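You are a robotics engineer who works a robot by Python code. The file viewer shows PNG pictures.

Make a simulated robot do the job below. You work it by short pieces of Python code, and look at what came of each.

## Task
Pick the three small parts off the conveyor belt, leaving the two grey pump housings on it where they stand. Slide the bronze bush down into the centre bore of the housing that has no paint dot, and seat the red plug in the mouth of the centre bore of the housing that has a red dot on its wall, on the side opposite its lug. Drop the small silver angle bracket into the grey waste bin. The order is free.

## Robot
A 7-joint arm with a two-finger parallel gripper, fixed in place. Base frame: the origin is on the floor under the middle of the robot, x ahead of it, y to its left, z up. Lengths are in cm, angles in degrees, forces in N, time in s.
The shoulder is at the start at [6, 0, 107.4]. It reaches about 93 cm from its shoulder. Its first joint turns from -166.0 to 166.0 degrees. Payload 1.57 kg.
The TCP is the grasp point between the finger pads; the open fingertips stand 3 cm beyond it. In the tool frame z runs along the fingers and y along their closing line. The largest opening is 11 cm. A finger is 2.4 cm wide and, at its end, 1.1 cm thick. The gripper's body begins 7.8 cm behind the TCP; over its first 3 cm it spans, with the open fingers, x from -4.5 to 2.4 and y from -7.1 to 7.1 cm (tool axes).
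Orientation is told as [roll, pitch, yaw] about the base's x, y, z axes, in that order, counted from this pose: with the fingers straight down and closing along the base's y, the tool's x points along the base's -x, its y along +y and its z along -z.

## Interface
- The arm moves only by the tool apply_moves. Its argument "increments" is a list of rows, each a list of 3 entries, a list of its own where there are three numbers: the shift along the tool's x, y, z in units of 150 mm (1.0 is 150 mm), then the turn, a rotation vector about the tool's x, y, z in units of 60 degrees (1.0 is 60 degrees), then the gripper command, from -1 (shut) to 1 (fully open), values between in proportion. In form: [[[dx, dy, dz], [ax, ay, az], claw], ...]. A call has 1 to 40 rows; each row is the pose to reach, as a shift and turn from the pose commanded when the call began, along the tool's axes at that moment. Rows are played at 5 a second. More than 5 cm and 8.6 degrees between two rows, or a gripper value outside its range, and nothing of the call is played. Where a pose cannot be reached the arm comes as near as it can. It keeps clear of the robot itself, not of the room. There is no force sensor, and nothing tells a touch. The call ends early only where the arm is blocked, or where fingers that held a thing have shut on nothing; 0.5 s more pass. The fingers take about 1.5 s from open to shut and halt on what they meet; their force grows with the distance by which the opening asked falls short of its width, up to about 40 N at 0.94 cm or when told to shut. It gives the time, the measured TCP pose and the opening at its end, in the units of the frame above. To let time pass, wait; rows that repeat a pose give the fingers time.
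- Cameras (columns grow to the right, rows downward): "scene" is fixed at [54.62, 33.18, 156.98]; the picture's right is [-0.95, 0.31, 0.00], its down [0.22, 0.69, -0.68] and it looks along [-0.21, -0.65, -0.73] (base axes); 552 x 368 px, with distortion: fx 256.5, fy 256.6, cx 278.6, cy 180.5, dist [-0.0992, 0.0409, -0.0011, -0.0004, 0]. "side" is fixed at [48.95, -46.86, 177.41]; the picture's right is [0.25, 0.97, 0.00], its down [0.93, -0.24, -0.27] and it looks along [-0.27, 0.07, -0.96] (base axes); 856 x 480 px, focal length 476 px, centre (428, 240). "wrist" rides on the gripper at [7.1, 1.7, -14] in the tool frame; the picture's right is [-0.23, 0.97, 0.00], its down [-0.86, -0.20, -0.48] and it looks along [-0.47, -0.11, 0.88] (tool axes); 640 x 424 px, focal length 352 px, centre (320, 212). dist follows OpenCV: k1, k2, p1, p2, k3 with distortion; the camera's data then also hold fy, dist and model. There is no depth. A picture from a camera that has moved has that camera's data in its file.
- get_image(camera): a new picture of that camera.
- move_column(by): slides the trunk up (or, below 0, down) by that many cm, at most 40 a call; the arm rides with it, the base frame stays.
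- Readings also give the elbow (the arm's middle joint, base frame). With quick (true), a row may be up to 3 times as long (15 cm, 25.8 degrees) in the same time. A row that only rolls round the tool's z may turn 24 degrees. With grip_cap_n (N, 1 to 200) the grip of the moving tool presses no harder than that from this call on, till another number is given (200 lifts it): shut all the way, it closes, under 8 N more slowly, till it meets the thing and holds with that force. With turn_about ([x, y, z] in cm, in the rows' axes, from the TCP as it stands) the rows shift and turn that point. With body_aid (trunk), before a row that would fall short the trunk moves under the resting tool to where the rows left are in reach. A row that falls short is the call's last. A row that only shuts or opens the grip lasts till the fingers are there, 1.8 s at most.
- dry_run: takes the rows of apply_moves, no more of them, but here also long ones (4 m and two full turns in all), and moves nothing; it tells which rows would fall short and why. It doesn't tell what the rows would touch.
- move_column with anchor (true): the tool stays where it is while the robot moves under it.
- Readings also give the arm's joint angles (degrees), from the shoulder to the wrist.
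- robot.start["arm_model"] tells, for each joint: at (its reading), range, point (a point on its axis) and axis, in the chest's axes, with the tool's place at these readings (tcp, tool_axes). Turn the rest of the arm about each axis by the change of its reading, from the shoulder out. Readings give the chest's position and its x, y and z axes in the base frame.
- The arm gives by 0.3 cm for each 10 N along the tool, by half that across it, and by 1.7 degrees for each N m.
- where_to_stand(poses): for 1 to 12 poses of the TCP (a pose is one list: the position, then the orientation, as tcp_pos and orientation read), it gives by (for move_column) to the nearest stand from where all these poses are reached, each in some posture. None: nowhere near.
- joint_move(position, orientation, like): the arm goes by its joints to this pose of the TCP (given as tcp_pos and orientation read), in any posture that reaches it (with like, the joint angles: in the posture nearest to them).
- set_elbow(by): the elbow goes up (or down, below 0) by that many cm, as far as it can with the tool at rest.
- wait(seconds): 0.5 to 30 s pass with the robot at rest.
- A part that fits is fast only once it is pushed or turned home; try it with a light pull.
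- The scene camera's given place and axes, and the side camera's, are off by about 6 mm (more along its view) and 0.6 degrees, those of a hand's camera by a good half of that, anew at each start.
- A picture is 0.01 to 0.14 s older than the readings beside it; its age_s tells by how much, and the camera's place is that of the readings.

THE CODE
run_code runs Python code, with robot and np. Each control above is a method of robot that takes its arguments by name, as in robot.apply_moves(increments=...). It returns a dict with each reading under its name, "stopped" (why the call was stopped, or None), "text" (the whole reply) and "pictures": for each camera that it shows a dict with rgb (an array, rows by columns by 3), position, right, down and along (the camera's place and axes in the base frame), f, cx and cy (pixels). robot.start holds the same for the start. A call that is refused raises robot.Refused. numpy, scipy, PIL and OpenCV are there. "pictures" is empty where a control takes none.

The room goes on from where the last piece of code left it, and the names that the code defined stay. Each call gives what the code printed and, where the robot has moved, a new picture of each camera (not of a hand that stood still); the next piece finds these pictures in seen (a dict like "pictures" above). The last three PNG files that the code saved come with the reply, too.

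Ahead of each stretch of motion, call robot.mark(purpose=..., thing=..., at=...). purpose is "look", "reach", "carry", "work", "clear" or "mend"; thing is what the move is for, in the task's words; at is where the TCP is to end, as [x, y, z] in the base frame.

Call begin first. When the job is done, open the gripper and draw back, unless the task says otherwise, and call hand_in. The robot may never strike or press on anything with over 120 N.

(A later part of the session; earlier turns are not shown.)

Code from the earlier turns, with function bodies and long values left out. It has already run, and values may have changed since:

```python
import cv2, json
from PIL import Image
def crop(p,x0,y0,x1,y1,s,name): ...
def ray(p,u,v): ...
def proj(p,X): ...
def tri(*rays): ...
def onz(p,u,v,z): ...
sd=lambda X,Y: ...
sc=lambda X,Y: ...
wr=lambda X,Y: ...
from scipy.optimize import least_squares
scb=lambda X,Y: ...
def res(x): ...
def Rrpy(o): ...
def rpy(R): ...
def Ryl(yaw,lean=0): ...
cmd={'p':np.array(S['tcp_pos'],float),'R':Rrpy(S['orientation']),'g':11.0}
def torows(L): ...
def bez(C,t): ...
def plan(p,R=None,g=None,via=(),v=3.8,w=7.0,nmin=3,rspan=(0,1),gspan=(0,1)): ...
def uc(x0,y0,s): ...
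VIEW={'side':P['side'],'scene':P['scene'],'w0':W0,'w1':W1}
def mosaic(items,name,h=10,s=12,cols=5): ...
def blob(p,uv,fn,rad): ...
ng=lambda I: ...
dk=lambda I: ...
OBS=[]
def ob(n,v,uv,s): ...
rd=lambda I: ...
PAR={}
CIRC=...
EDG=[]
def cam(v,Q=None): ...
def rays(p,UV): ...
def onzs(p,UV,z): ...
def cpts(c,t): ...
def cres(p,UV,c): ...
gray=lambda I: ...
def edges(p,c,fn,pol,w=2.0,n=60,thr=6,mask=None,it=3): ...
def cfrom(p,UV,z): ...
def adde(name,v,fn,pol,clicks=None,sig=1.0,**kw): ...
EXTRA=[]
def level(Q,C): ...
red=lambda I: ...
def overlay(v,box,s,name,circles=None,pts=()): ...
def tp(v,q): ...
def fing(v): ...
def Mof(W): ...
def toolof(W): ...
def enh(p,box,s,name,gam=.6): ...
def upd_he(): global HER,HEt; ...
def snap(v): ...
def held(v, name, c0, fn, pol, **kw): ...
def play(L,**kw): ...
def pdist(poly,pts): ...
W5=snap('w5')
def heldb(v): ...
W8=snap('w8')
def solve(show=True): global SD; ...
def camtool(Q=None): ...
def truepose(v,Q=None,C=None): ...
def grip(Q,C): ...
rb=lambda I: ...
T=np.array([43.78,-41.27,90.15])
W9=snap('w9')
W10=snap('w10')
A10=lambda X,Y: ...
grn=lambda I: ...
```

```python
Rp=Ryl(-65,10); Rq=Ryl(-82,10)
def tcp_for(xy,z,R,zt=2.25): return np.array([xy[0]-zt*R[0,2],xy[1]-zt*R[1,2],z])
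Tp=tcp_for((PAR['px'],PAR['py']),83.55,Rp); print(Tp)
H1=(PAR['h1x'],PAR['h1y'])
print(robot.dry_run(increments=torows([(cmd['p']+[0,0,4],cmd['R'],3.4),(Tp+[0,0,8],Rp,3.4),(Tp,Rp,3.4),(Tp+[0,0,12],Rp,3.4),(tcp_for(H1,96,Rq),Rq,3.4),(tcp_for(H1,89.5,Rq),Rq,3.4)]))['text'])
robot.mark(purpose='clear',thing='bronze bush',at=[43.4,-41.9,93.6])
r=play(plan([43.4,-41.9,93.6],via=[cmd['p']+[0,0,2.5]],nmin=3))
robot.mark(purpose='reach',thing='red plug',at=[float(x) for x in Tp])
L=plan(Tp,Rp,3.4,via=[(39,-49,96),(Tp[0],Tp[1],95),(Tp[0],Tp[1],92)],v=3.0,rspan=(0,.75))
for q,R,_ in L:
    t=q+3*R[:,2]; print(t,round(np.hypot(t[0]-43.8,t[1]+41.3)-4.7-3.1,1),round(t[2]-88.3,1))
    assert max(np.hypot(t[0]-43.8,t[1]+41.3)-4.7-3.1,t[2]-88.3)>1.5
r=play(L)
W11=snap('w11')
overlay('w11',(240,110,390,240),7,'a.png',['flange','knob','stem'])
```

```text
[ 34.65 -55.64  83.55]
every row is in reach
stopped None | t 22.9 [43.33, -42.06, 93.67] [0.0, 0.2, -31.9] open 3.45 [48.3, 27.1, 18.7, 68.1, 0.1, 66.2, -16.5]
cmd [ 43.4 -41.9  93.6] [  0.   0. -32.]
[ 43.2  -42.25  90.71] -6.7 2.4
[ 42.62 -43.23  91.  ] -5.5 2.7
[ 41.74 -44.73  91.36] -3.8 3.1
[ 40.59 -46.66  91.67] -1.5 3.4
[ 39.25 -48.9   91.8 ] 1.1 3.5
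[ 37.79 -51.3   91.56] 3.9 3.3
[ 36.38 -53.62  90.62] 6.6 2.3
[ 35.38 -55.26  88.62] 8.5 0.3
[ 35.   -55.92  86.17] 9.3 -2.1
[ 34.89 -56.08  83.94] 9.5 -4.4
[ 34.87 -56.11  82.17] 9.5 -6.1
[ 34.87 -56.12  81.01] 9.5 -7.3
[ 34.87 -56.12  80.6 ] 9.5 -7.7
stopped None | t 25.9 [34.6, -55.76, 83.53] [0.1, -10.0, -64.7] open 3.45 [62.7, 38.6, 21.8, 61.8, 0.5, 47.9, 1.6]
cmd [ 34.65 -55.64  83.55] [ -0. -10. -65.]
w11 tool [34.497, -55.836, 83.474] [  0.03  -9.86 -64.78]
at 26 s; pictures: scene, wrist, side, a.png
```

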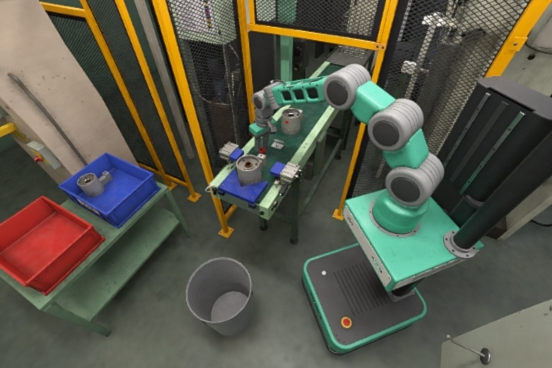

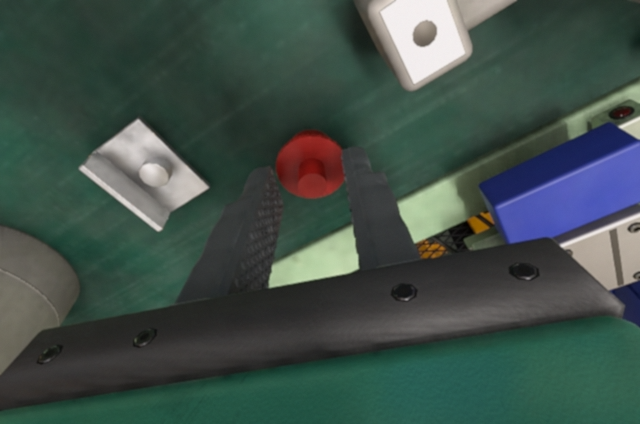

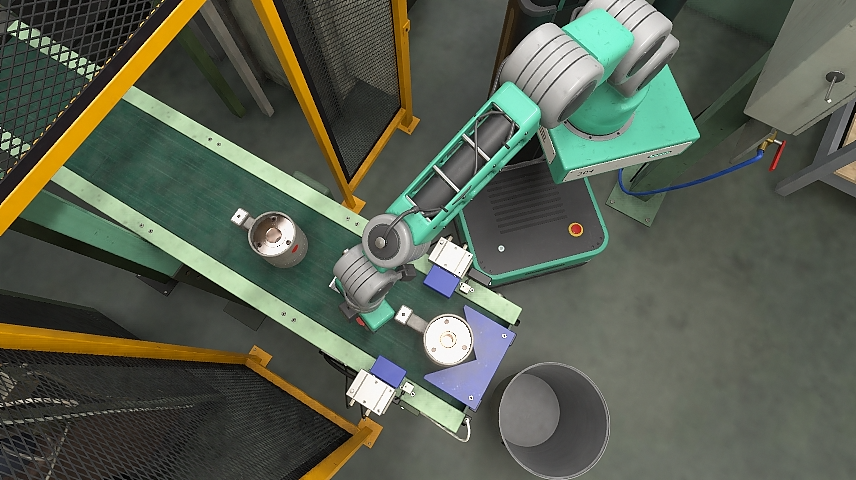

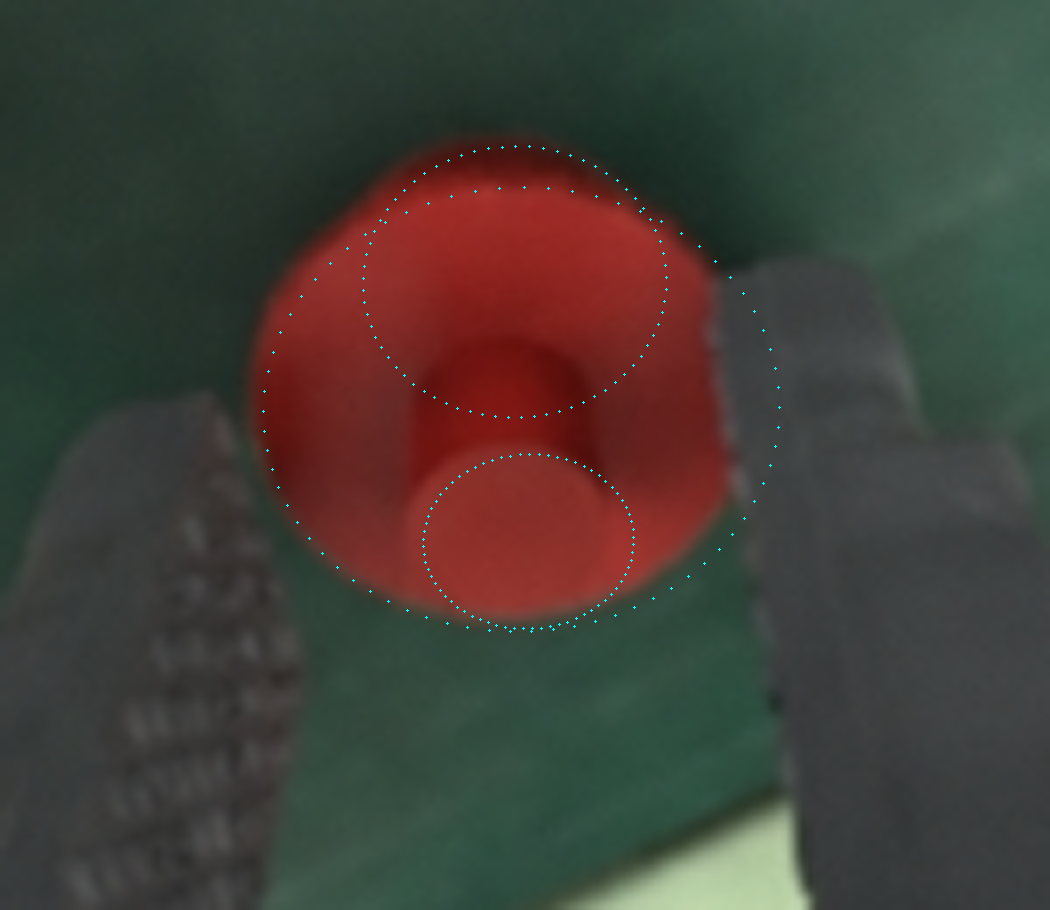

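```python
A11=uc(240,110,7)
ob('lug2','w11',blob(W11,(424,33),dk,16),.4);ob('brk3','w11',(138.5,118),.8);ob('brk4','w11',(210,188),.8)
adde('flange','w11',rd,-1,w=4,thr=3,mask=lambda u,v:v>160 and u<340 and not(295<u<330))
adde('knob','w11',grn,-1,[A11(404,527),A11(615,527),A11(510,440),A11(510,614)],thr=1.5,n=40,w=2,mask=lambda u,v:v<182)
adde('stem','w11',rd,-1,w=4,thr=3,mask=lambda u,v:v<135)
adde('H1base','w11',red,-1,w=5,thr=3,n=160,mask=lambda u,v:v<290 and u>8,sig=1.5)
ob('brk1','w11',(79,168),1.);ob('brk1','w5',(64,197),1.);ob('brk1','w4',(84,193),1.)
ob('brk2','w11',(159,232),1.);ob('brk2','w5',(94,273),1.);ob('brk2','w4',(118,235),1.)
solve(False)
p,R=truepose('w11');print(p,rpy(R))
PL={k:R.T@(np.array([PAR['px'],PAR['py'],PAR[k]])-p) for k in('kz','fz','stz')};print(PL)
print('tip corners z',[(p+R@[x,0,PAR['gz']])[2] for x in(-1.2,1.2)])
for n in('brk1','brk2','brk3','brk4','brkd'):print(n,np.array([PAR[n+'_'+a] for a in 'xyz']))
crop(W11,65,105,225,245,6,'a.png');crop(W5,50,165,180,285,7,'b.png')
mosaic([(n+' '+v,VIEW[v],uv) for n,v,uv,s in OBS if v=='w11' or n in('brk1','brk2')],'c.png',h=12,s=8,cols=6)
```

```text
flange w11 17 [ 34.67 -55.96  80.25   1.83]
knob w11 17 [ 34.65 -55.89  81.82   0.67]
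stem w11 15 [ 34.66 -55.98  78.16   1.23]
H1base w11 38 [ 15.82 -69.08  78.48   4.63]
cost 118.05100916429495
he0=0.438(0.03) he1=0.144(0.08) he2=0.306(0.16) he3=-0.044(0.11) he4=0.107(0.08) he5=0.014(0.10) bx=29.160(0.05) by=-50.317(0.06) bz=84.219(0.18) bR=1.413(0.01) br=1.005(0.00) belt=78.451(0.20) px=34.810(0.05) py=-55.998(0.07) fz=80.236(0.19) fR=1.890(0.01) kz=81.809(0.19) kR=0.718(0.01) h2x=43.827(0.06) h2y=-41.305(0.06) h1x=15.751(0.07) h1y=-69.301(0.09) rimz=88.016(0.18) rimR=4.610(0.01) boz=86.683(0.18) boR=1.548(0.01) baseR=4.674(0.05) ga=1.171(0.02) gd=0.071(0.04) gz=2.766(0.16) sx=2.289(0.06) sy1=2.534(0.03) sy2=4.633(0.05) sz=-8.871(0.17) cx=31.906(0.05) cy=-48.033(0.06) cz=84.220(0.18) botz=81.174(0.23) botR=1.528(0.03) dx=43.856(0.06) dy=-41.394(0.07) dz=87.198(0.20) stR=1.236(0.04) stz=78.178(0.21)
[ 34.59 -55.79  83.61] [  0.02  -9.95 -64.74]
{'kz': array([0.04, 0.11, 1.83]), 'fz': array([0.31, 0.11, 3.38]), 'stz': array([0.66, 0.11, 5.4 ])}
tip corners z [np.float64(81.09773299245286), np.float64(80.68319478684789)]
brk1 [ 23.31 -58.17  80.28]
brk2 [ 26.96 -61.79  80.33]
brk3 [ 25.78 -55.71  78.44]
brk4 [ 29.45 -59.45  78.44]
brkd [ 26.61 -58.47  79.28]
at 26 s; pictures: a.png, b.png, c.png
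```

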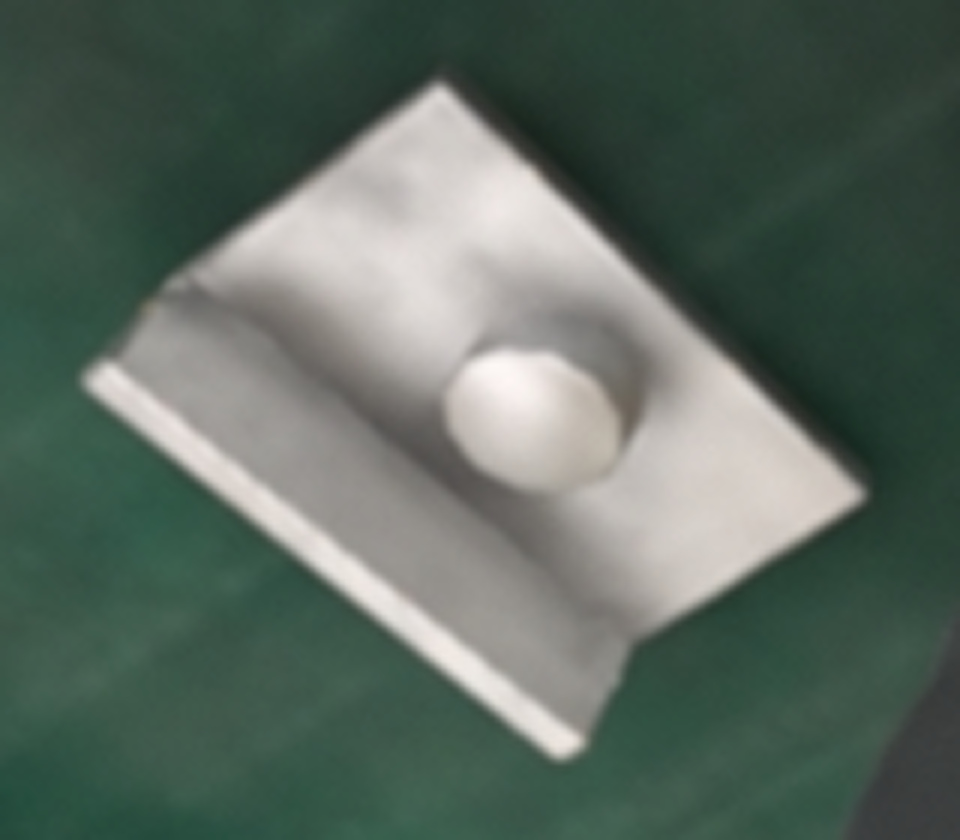

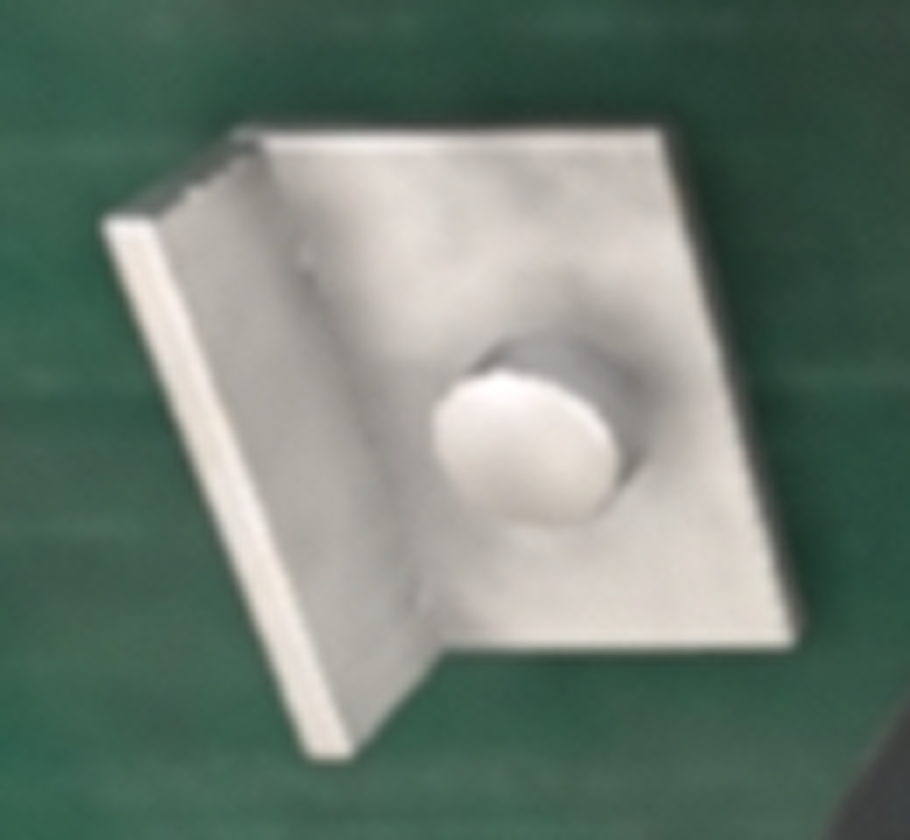

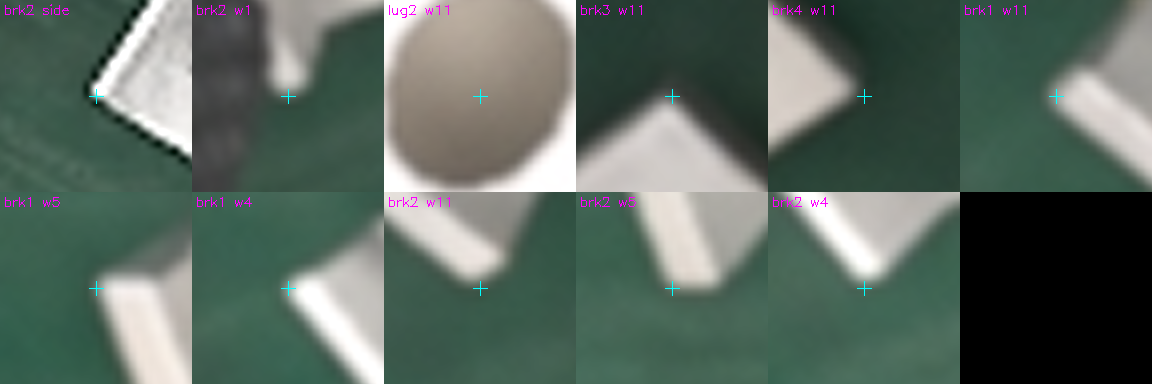

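```python
q=cmd['p']+[0,0,-.24]+.08*Rp[:,1]
r=play([(q,Rp,2.8),(q,Rp,0.0)])
W12=snap('w12')
def plug_in_tool(v,ref=None):
    # 5-dof fit of the held plug (tool frame) from its visible edges
    W=VIEW[v]; t=camtool(); Rv=truepose('w11')[1]   # tool->plug-upright frame
    c=dict(t,rgb=W['rgb']); c['position']=Rv@t['position']; c['right'],c['down'],c['along']=(Rv@Mof(t)).T
    VIEW['tmp']=c; return c,Rv
def ovl(c,box,s,circles):
    x0,y0,x1,y1=box; a=crop(c,x0,y0,x1,y1,s,'t.png').copy()
    for ci in circles:
        for q in (proj(c,cpts(ci,np.linspace(0,2*np.pi,60)))-[x0,y0]+.5)*s-.5: cv2.circle(a,(int(round(q[0])),int(round(q[1]))),1,(0,255,255),-1)
    return a
def plugpic(v,dy=0.0,s=6):
    c,Rv=plug_in_tool(v); VIEW.pop('tmp')
    return ovl(c,(265,115,355,210),s,[np.r_[Rv@(PL[k]+[0,dy,0]),PAR[rr]] for k,rr in(('kz','kR'),('fz','fR'),('stz','stR'),('fz','kR'))])
Image.fromarray(np.hstack([plugpic('w11'),plugpic('w12',-.1)])).save('a.png')
import os; os.remove('t.png')
```

```text
stopped None | t 26.9 [34.7, -55.66, 83.33] [0.1, -9.8, -64.9] open 1.24 [62.5, 38.8, 21.9, 61.8, 0.6, 47.6, 1.9]
cmd [ 34.72 -55.61  83.31] [  0. -10. -65.]
w12 tool [34.7, -55.657, 83.338] [  0.03  -9.99 -65.02]
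at 27 s; pictures: scene, wrist, side, a.png
```

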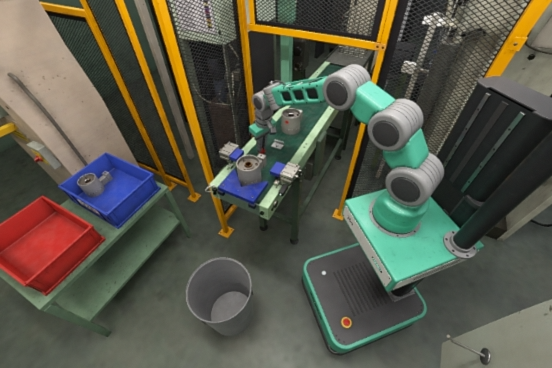

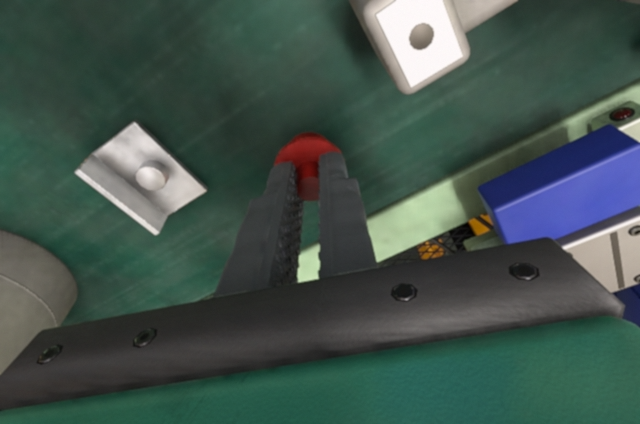

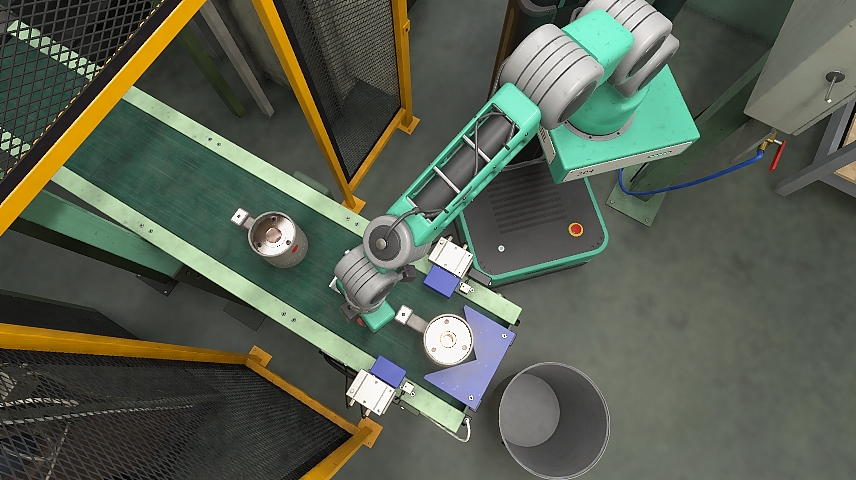

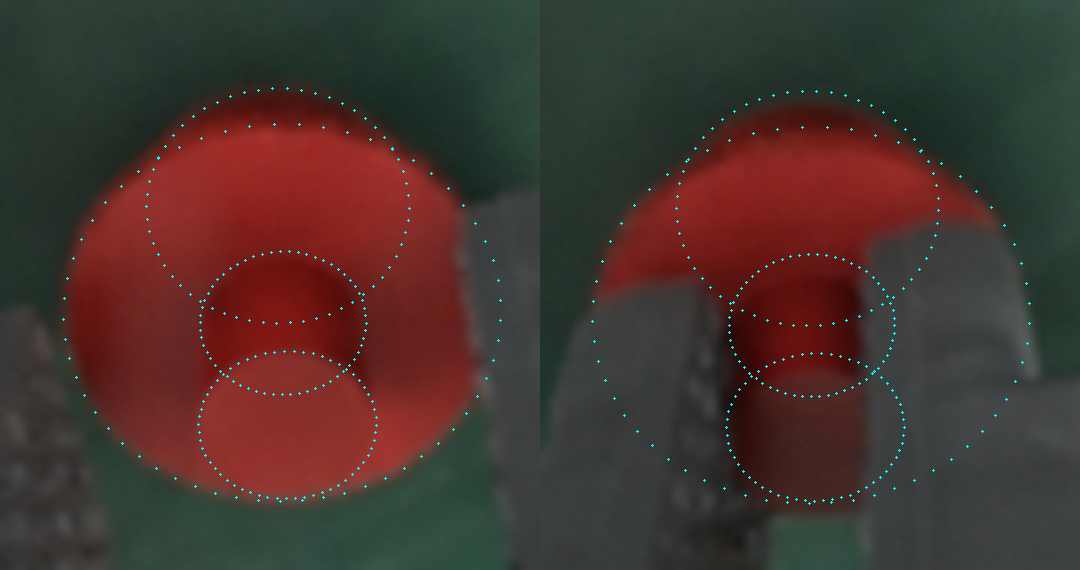

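```python
Rv=truepose('w11')[1]
for k in PL: PL[k]=PL[k]+Rv.T@[0,0,.25]; PL[k][1]=0.0
print(PL)
def plugpic(v,s=6,box=(265,115,355,210)):
    c,Rv=plug_in_tool(v); VIEW.pop('tmp')
    a=ovl(c,box,s,[np.r_[Rv@PL[k],PAR[rr]] for k,rr in(('kz','kR'),('fz','fR'),('stz','stR'))]); os.remove('t.png'); return a
Th=np.array([PAR['h1x'],PAR['h1y'],0])-Rq@PL['stz'];Th[2]=94.4;print(Th)
robot.mark(purpose='carry',thing='red plug',at=[float(Th[0]),float(Th[1]),90.0])
r=play(plan(cmd['p']+[0,0,1.0],nmin=2))
W13=snap('w13')
Image.fromarray(np.hstack([plugpic('w12'),plugpic('w13')])).save('a.png')
```

```text
{'kz': array([-0.01,  0.  ,  1.58]), 'fz': array([0.27, 0.  , 3.13]), 'stz': array([0.62, 0.  , 5.16])}
[ 15.71 -69.02  94.4 ]
stopped None | t 27.8 [34.69, -55.73, 84.28] [0.1, -9.8, -64.9] open 1.24 [62.5, 38.0, 21.6, 62.0, 0.6, 48.6, 1.9]
cmd [ 34.72 -55.61  84.31] [  0. -10. -65.]
w13 tool [34.769, -55.689, 84.107] [  0.04  -9.9  -64.94]
at 28 s; pictures: scene, wrist, side, a.png
```

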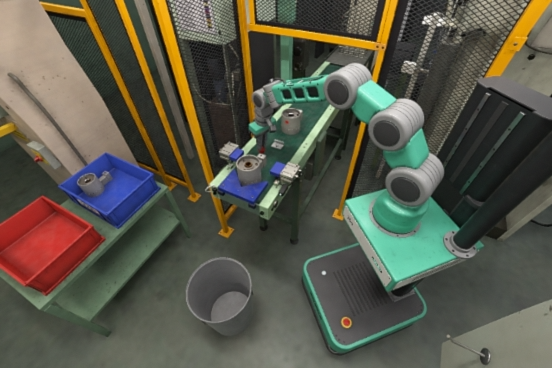

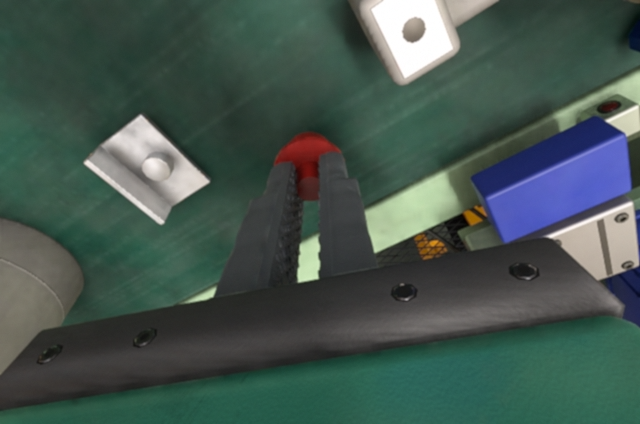

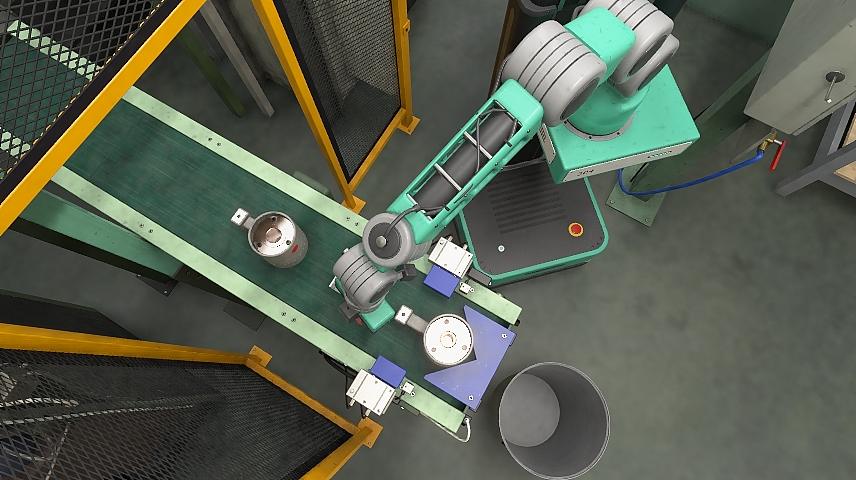

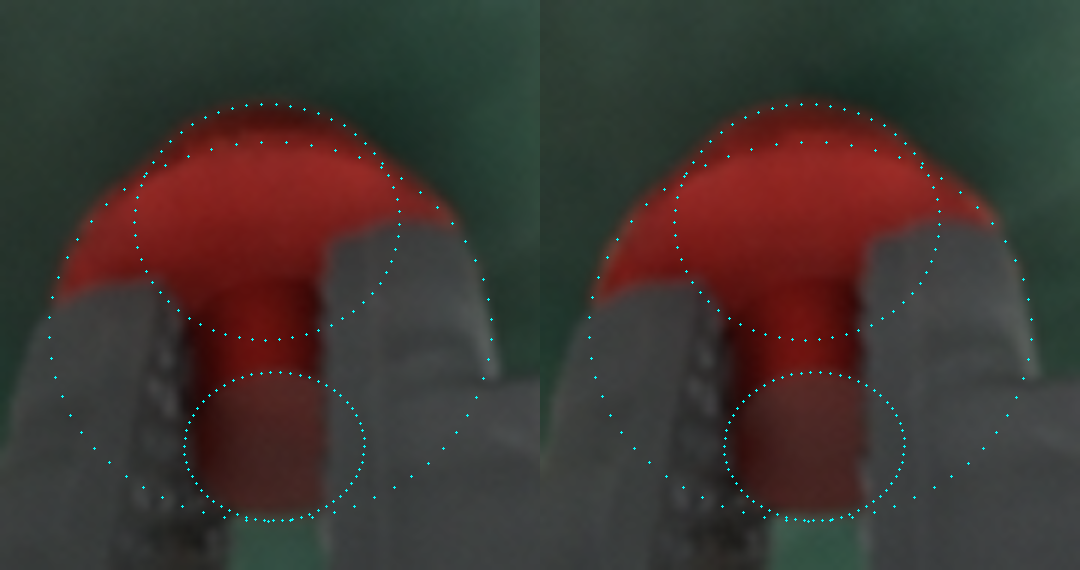

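```python
p=cmd['p']
L=plan(Th+[0,.05,0],Rq,via=[(p[0],p[1],94),(28,-60,98),(17,-68,97)],v=3.0)
for q,R,_ in L:
    b=q+R@PL['stz']; d=np.hypot(b[0]-H1[0],b[1]-H1[1]); assert max(d-6.7,b[2]-88.3)>1.5 or d<2,(b,d)
d=robot.dry_run(increments=torows(L))['text'];print(d)
assert 'every row is in reach' in d
r=play(L)
W14=snap('w14')
Image.fromarray(np.hstack([plugpic('w13'),plugpic('w14')])).save('a.png')
overlay('w14',(210,30,430,240),5,'b.png',['H1rim','H1bore'],[[PAR[f'b1{i}_{a}'] for a in 'xyz'] for i in (1,2,3)])
```

```text
every row is in reach
stopped None | t 31.4 [15.58, -69.02, 94.29] [0.0, -9.8, -81.7] open 1.24 [82.0, 55.5, 6.2, 37.0, -0.1, 71.4, -0.1]
cmd [ 15.71 -68.97  94.4 ] [ -0. -10. -82.]
w14 tool [15.527, -69.024, 94.495] [  0.03  -9.8  -81.78]
at 31 s; pictures: scene, wrist, side, a.png, b.png
```

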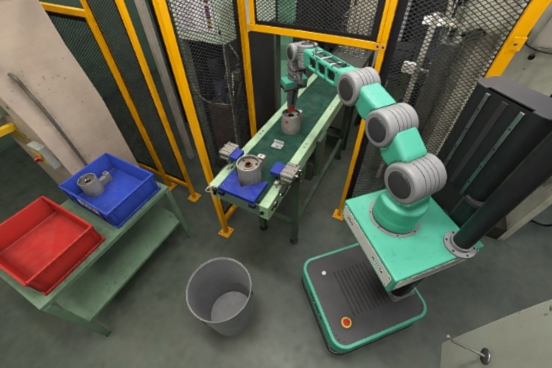

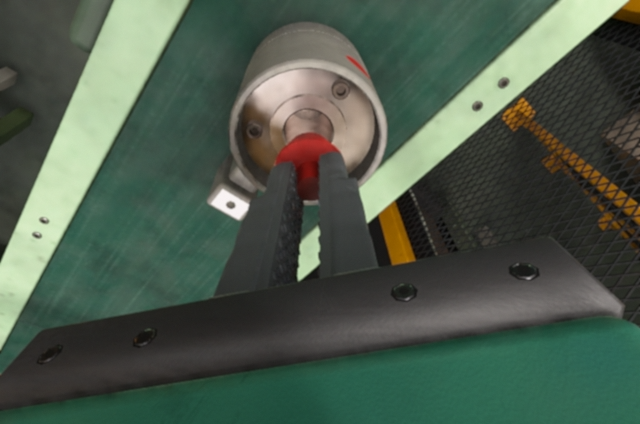

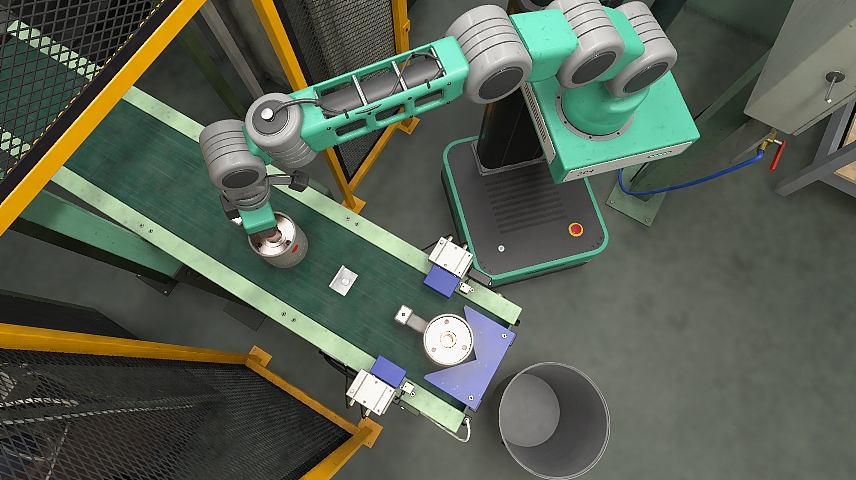

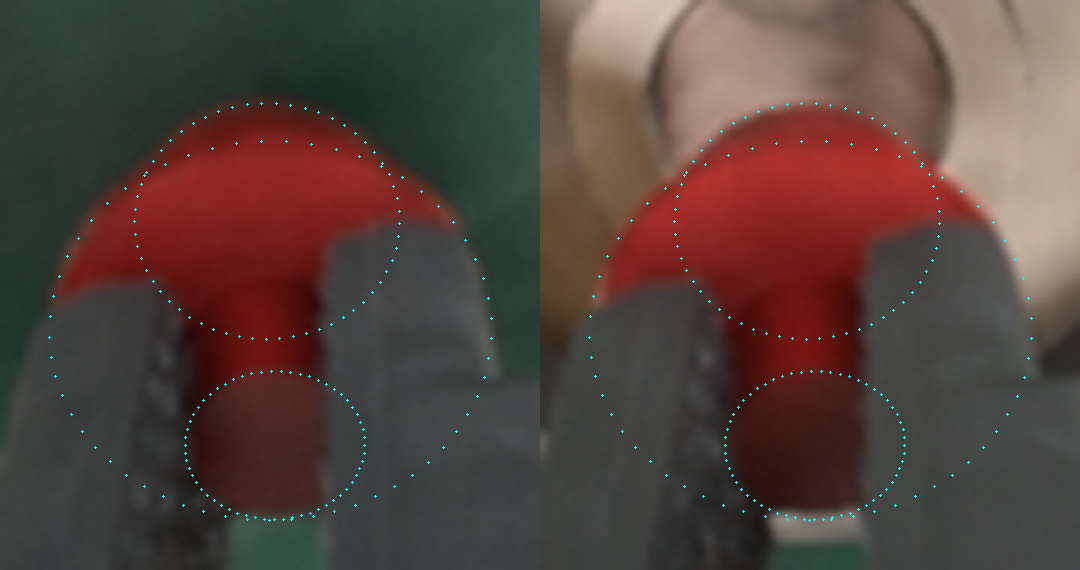

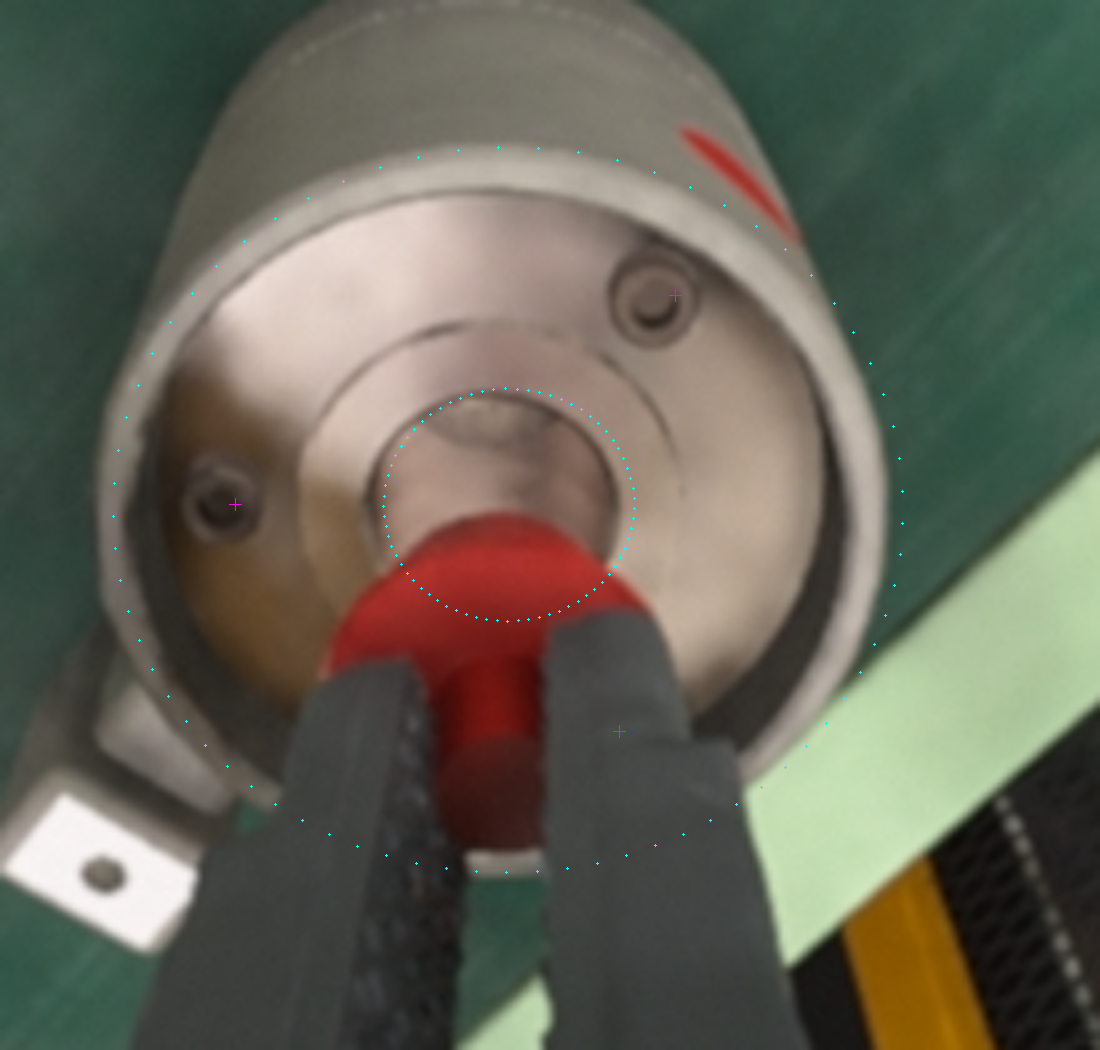

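```python
A14=uc(210,30,5)
ob('b11','w14',A14(219,506),.5);ob('b12','w14',A14(656,302),.5);ob('lug1','w14',blob(W14,A14(103,875),dk,7),.3)
for n,a in(('sC',(477,105)),('sD',(503,82))): ob(n,'w14',blob(W14,a,ng,8),.4)
for n,a in(('sF',(44,220)),('sE',(37,235))): ob(n,'w14',blob(W14,a,ng,6.5),.5)
adde('H1rim','w14',red,-1,[A14(97,500),A14(888,490),A14(500,143),A14(500,876),A14(800,735)],w=2,n=90,thr=5,mask=lambda u,v:v<185 or 303<u<318)
EDG[:]=[e for e in EDG if not(e[0]=='H1bore' and e[1]=='w1')]
solve(False)
print([(n,round(float(np.linalg.norm(proj(cam(v),[PAR[n+'_'+a] for a in 'xyz'])[0]-uv)),1)) for n,v,uv,_ in OBS if v=='w14'],[round(PAR[f'n_w14_{i}'],2) for i in range(6)])
p,R=truepose('w14');print(p,rpy(R))
for k in PL: print(k,p+R@PL[k])
print('H1',PAR['h1x'],PAR['h1y'],np.mean([[PAR[f'b1{i}_{a}'] for a in 'xyz'] for i in (1,2,3)],0))
overlay('w14',(210,30,430,240),5,'b.png',['H1rim','H1bore',[PAR['h1x'],PAR['h1y'],PAR['botz'],1.53]],[[PAR[f'b1{i}_{a}'] for a in 'xyz'] for i in (1,2,3)])
```

```text
H1rim w14 46 [ 15.55 -69.28  88.02   4.61]
cost 94.86583226818405
he0=0.434(0.03) he1=0.142(0.07) he2=0.289(0.15) he3=0.004(0.10) he4=0.112(0.08) he5=0.070(0.09) bx=29.108(0.05) by=-50.309(0.06) bz=84.171(0.17) bR=1.415(0.01) br=1.007(0.00) belt=78.409(0.19) px=34.769(0.05) py=-56.007(0.07) fz=80.165(0.18) fR=1.895(0.01) kz=81.745(0.18) kR=0.719(0.01) h2x=43.828(0.06) h2y=-41.297(0.06) h1x=15.686(0.06) h1y=-69.278(0.08) rimz=87.979(0.17) rimR=4.623(0.01) boz=86.621(0.17) boR=1.582(0.01) baseR=4.685(0.05) ga=1.174(0.02) gd=0.086(0.04) gz=2.808(0.14) sx=2.300(0.06) sy1=2.538(0.03) sy2=4.640(0.05) sz=-8.876(0.16) cx=31.869(0.05) cy=-48.021(0.06) cz=84.173(0.17) botz=81.093(0.23) botR=1.530(0.03) dx=43.849(0.06) dy=-41.379(0.07) dz=87.179(0.19) stR=1.241(0.04) stz=78.105(0.20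)
[('b11', 0.1), ('b12', 0.2), ('lug1', 0.0), ('sC', 0.0), ('sD', 0.1), ('sF', 0.1), ('sE', 0.1)] [np.float64(0.12), np.float64(-0.01), np.float64(-0.02), np.float64(-0.05), np.float64(0.02), np.float64(-0.02)]
[ 15.66 -69.02  94.52] [  0.03  -9.84 -81.76]
kz [ 15.7  -69.29  92.96]
fz [ 15.7  -69.29  91.39]
stz [ 15.7  -69.29  89.33]
H1 15.685555416712797 -69.2782817920026 [ 15.67 -69.36  86.9 ]
at 31 s; pictures: b.png
```

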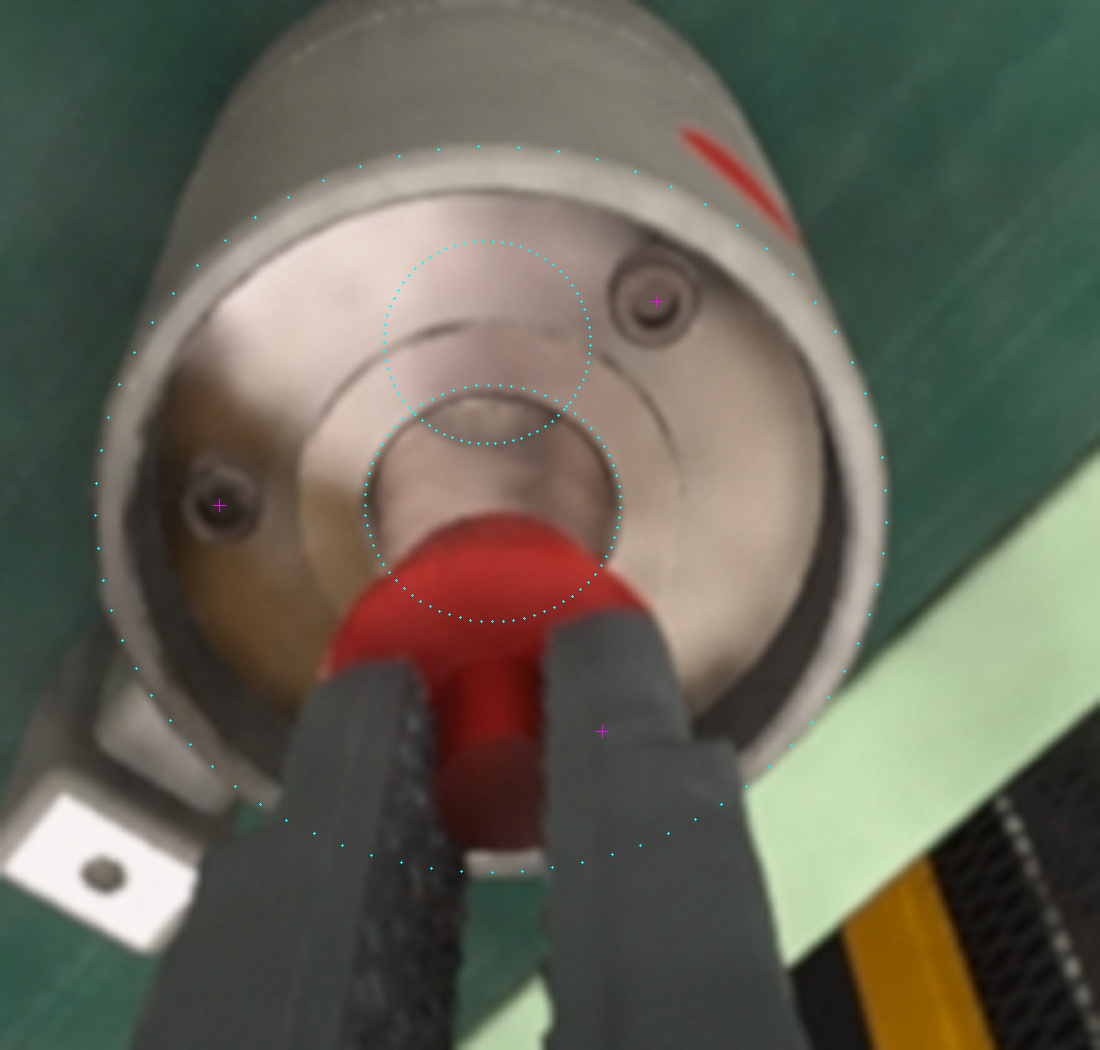

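```python
T=np.array([cmd['p'][0]-.01,cmd['p'][1]-.02,89.6])
robot.mark(purpose='work',thing='red plug',at=[float(x) for x in T])
r=play(plan(T,nmin=9))
W15=snap('w15')
Image.fromarray(np.hstack([plugpic('w14'),plugpic('w15')])).save('a.png')
overlay('w15',(190,50,430,270),4,'b.png',['H1rim','H1bore'],[[PAR[f'b1{i}_{a}'] for a in 'xyz'] for i in (1,2,3)])
```

```text
stopped None | t 33.3 [15.66, -69.08, 90.0] [0.1, -10.1, -81.8] open 1.24 [82.1, 56.5, 8.7, 38.6, -0.4, 66.2, 0.1]
cmd [ 15.7  -68.99  89.6 ] [ -0. -10. -82.]
w15 tool [15.607, -69.115, 90.049] [  0.15  -9.93 -81.76]
at 33 s; pictures: scene, wrist, side, a.png, b.png
```

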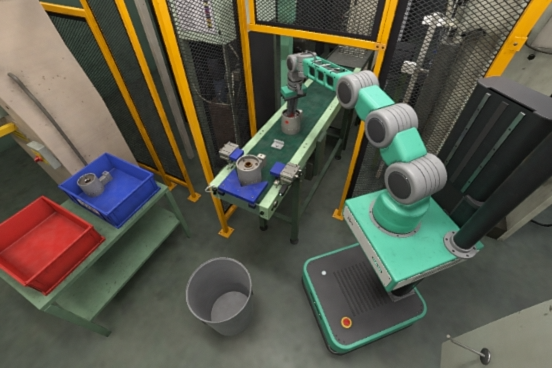

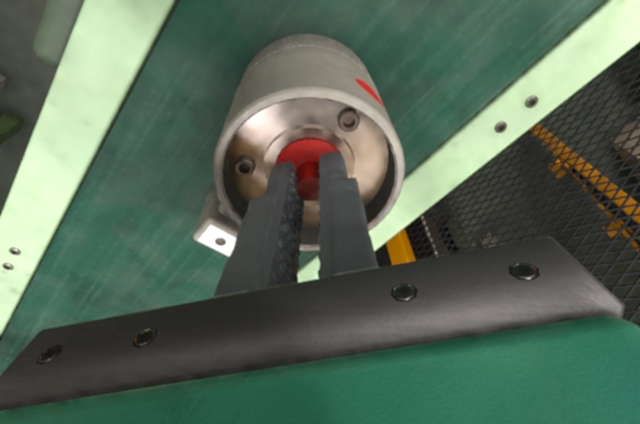

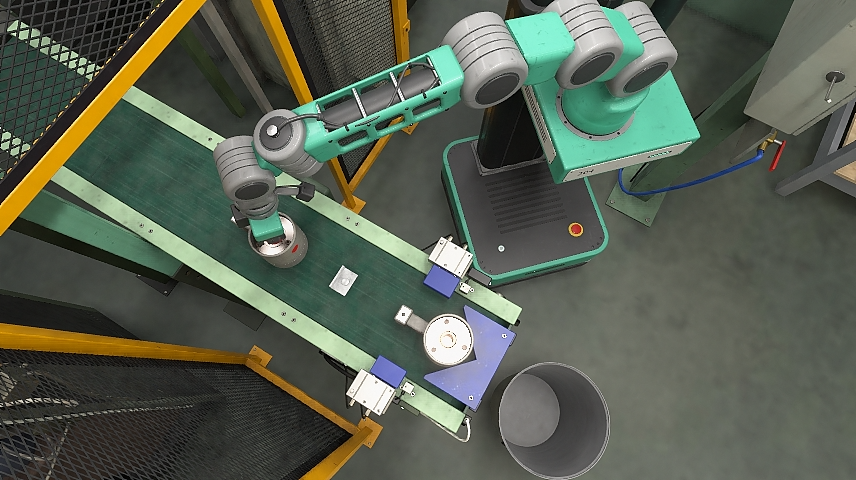

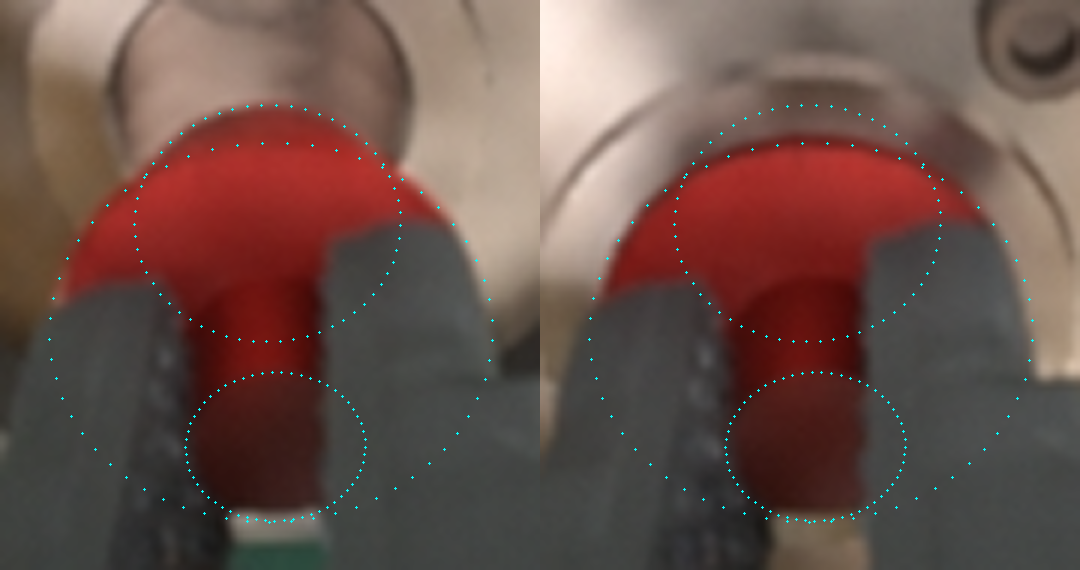

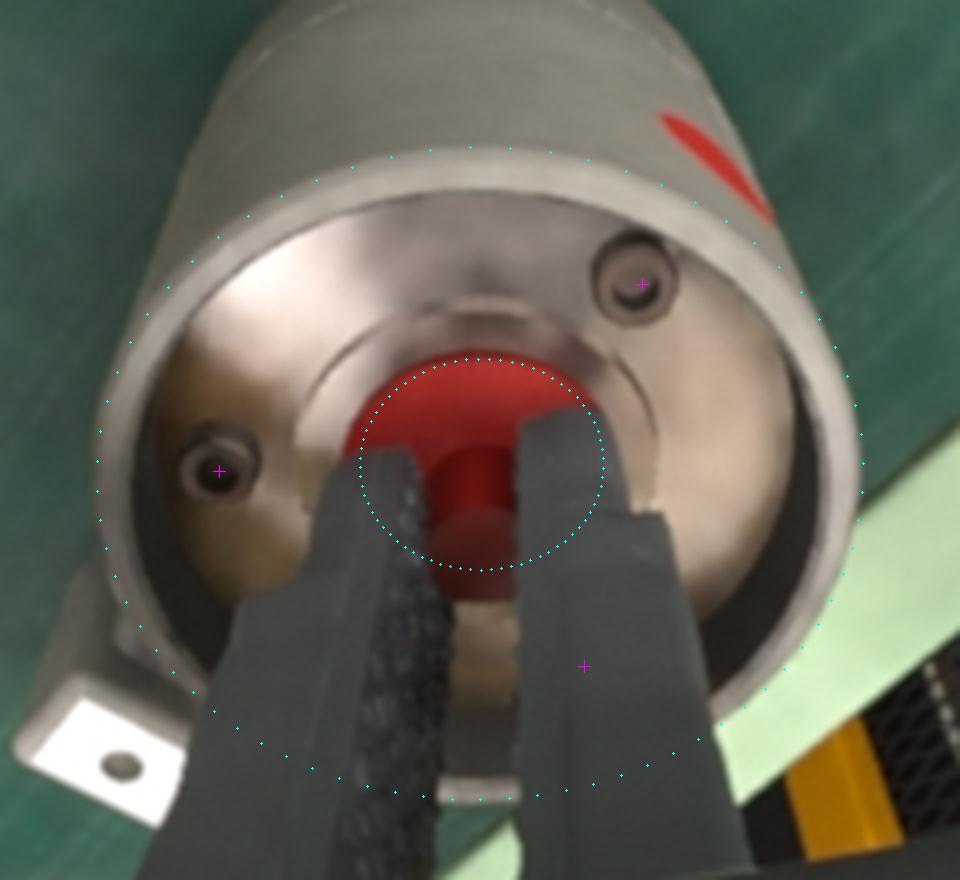

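```python
def rel(Wa,Wb):
    # shift of the hand against housing 1 and against the conveyor, from tracked features
    out=[]
    ga=cv2.cvtColor(Wa['rgb'],cv2.COLOR_RGB2GRAY);gb=cv2.cvtColor(Wb['rgb'],cv2.COLOR_RGB2GRAY);c=cam('w15')
    for names in(('b11','b12','lug1','dot'),('sC','sD','sE','sF')):
        X=np.array([[PAR[n+'_'+a] for a in 'xyz'] for n in names]);a=proj(c,X).astype('f4')
        b,st,_=cv2.calcOpticalFlowPyrLK(ga,gb,a[:,None],None,winSize=(19,19),maxLevel=1);d=b[:,0]-a
        f=least_squares(lambda t:np.r_[(proj(c,X-t)-a-d).ravel()/.2,t[:2]/.05],np.zeros(3));out.append(np.round(f.x,3).tolist())
    return out
r=play(plan([T[0],T[1],89.05],nmin=3));W16=snap('w16');print('press',rel(W15,W16))
r=play(plan([T[0],T[1],90.25],nmin=4));W17=snap('w17');print('pull',rel(W15,W17))
Image.fromarray(np.hstack([plugpic(v,5,(260,105,360,210)) for v in('w15','w16','w17')])).save('a.png')
```

```text
stopped None | t 34.2 [15.66, -69.08, 89.99] [0.1, -10.3, -81.8] open 1.24 [82.1, 56.5, 8.8, 38.7, -0.2, 65.9, 0.0]
cmd [ 15.7  -68.99  89.05] [ -0. -10. -82.]
w16 tool [15.556, -69.047, 89.989] [  0.05 -10.16 -81.82]
press [[-0.008, 0.025, 0.033], [-0.014, -0.016, 0.007]]
stopped None | t 35.3 [15.64, -69.13, 90.26] [0.1, -9.7, -81.9] open 1.24 [82.0, 56.5, 8.4, 38.4, 0.0, 66.8, -0.2]
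cmd [ 15.7  -68.99  90.25] [ -0. -10. -82.]
w17 tool [15.6, -69.297, 90.339] [ -0.02  -9.86 -81.82]
pull [[-0.018, 0.017, 0.349], [-0.06, 0.009, 0.317]]
at 35 s; pictures: scene, wrist, side, a.png
```

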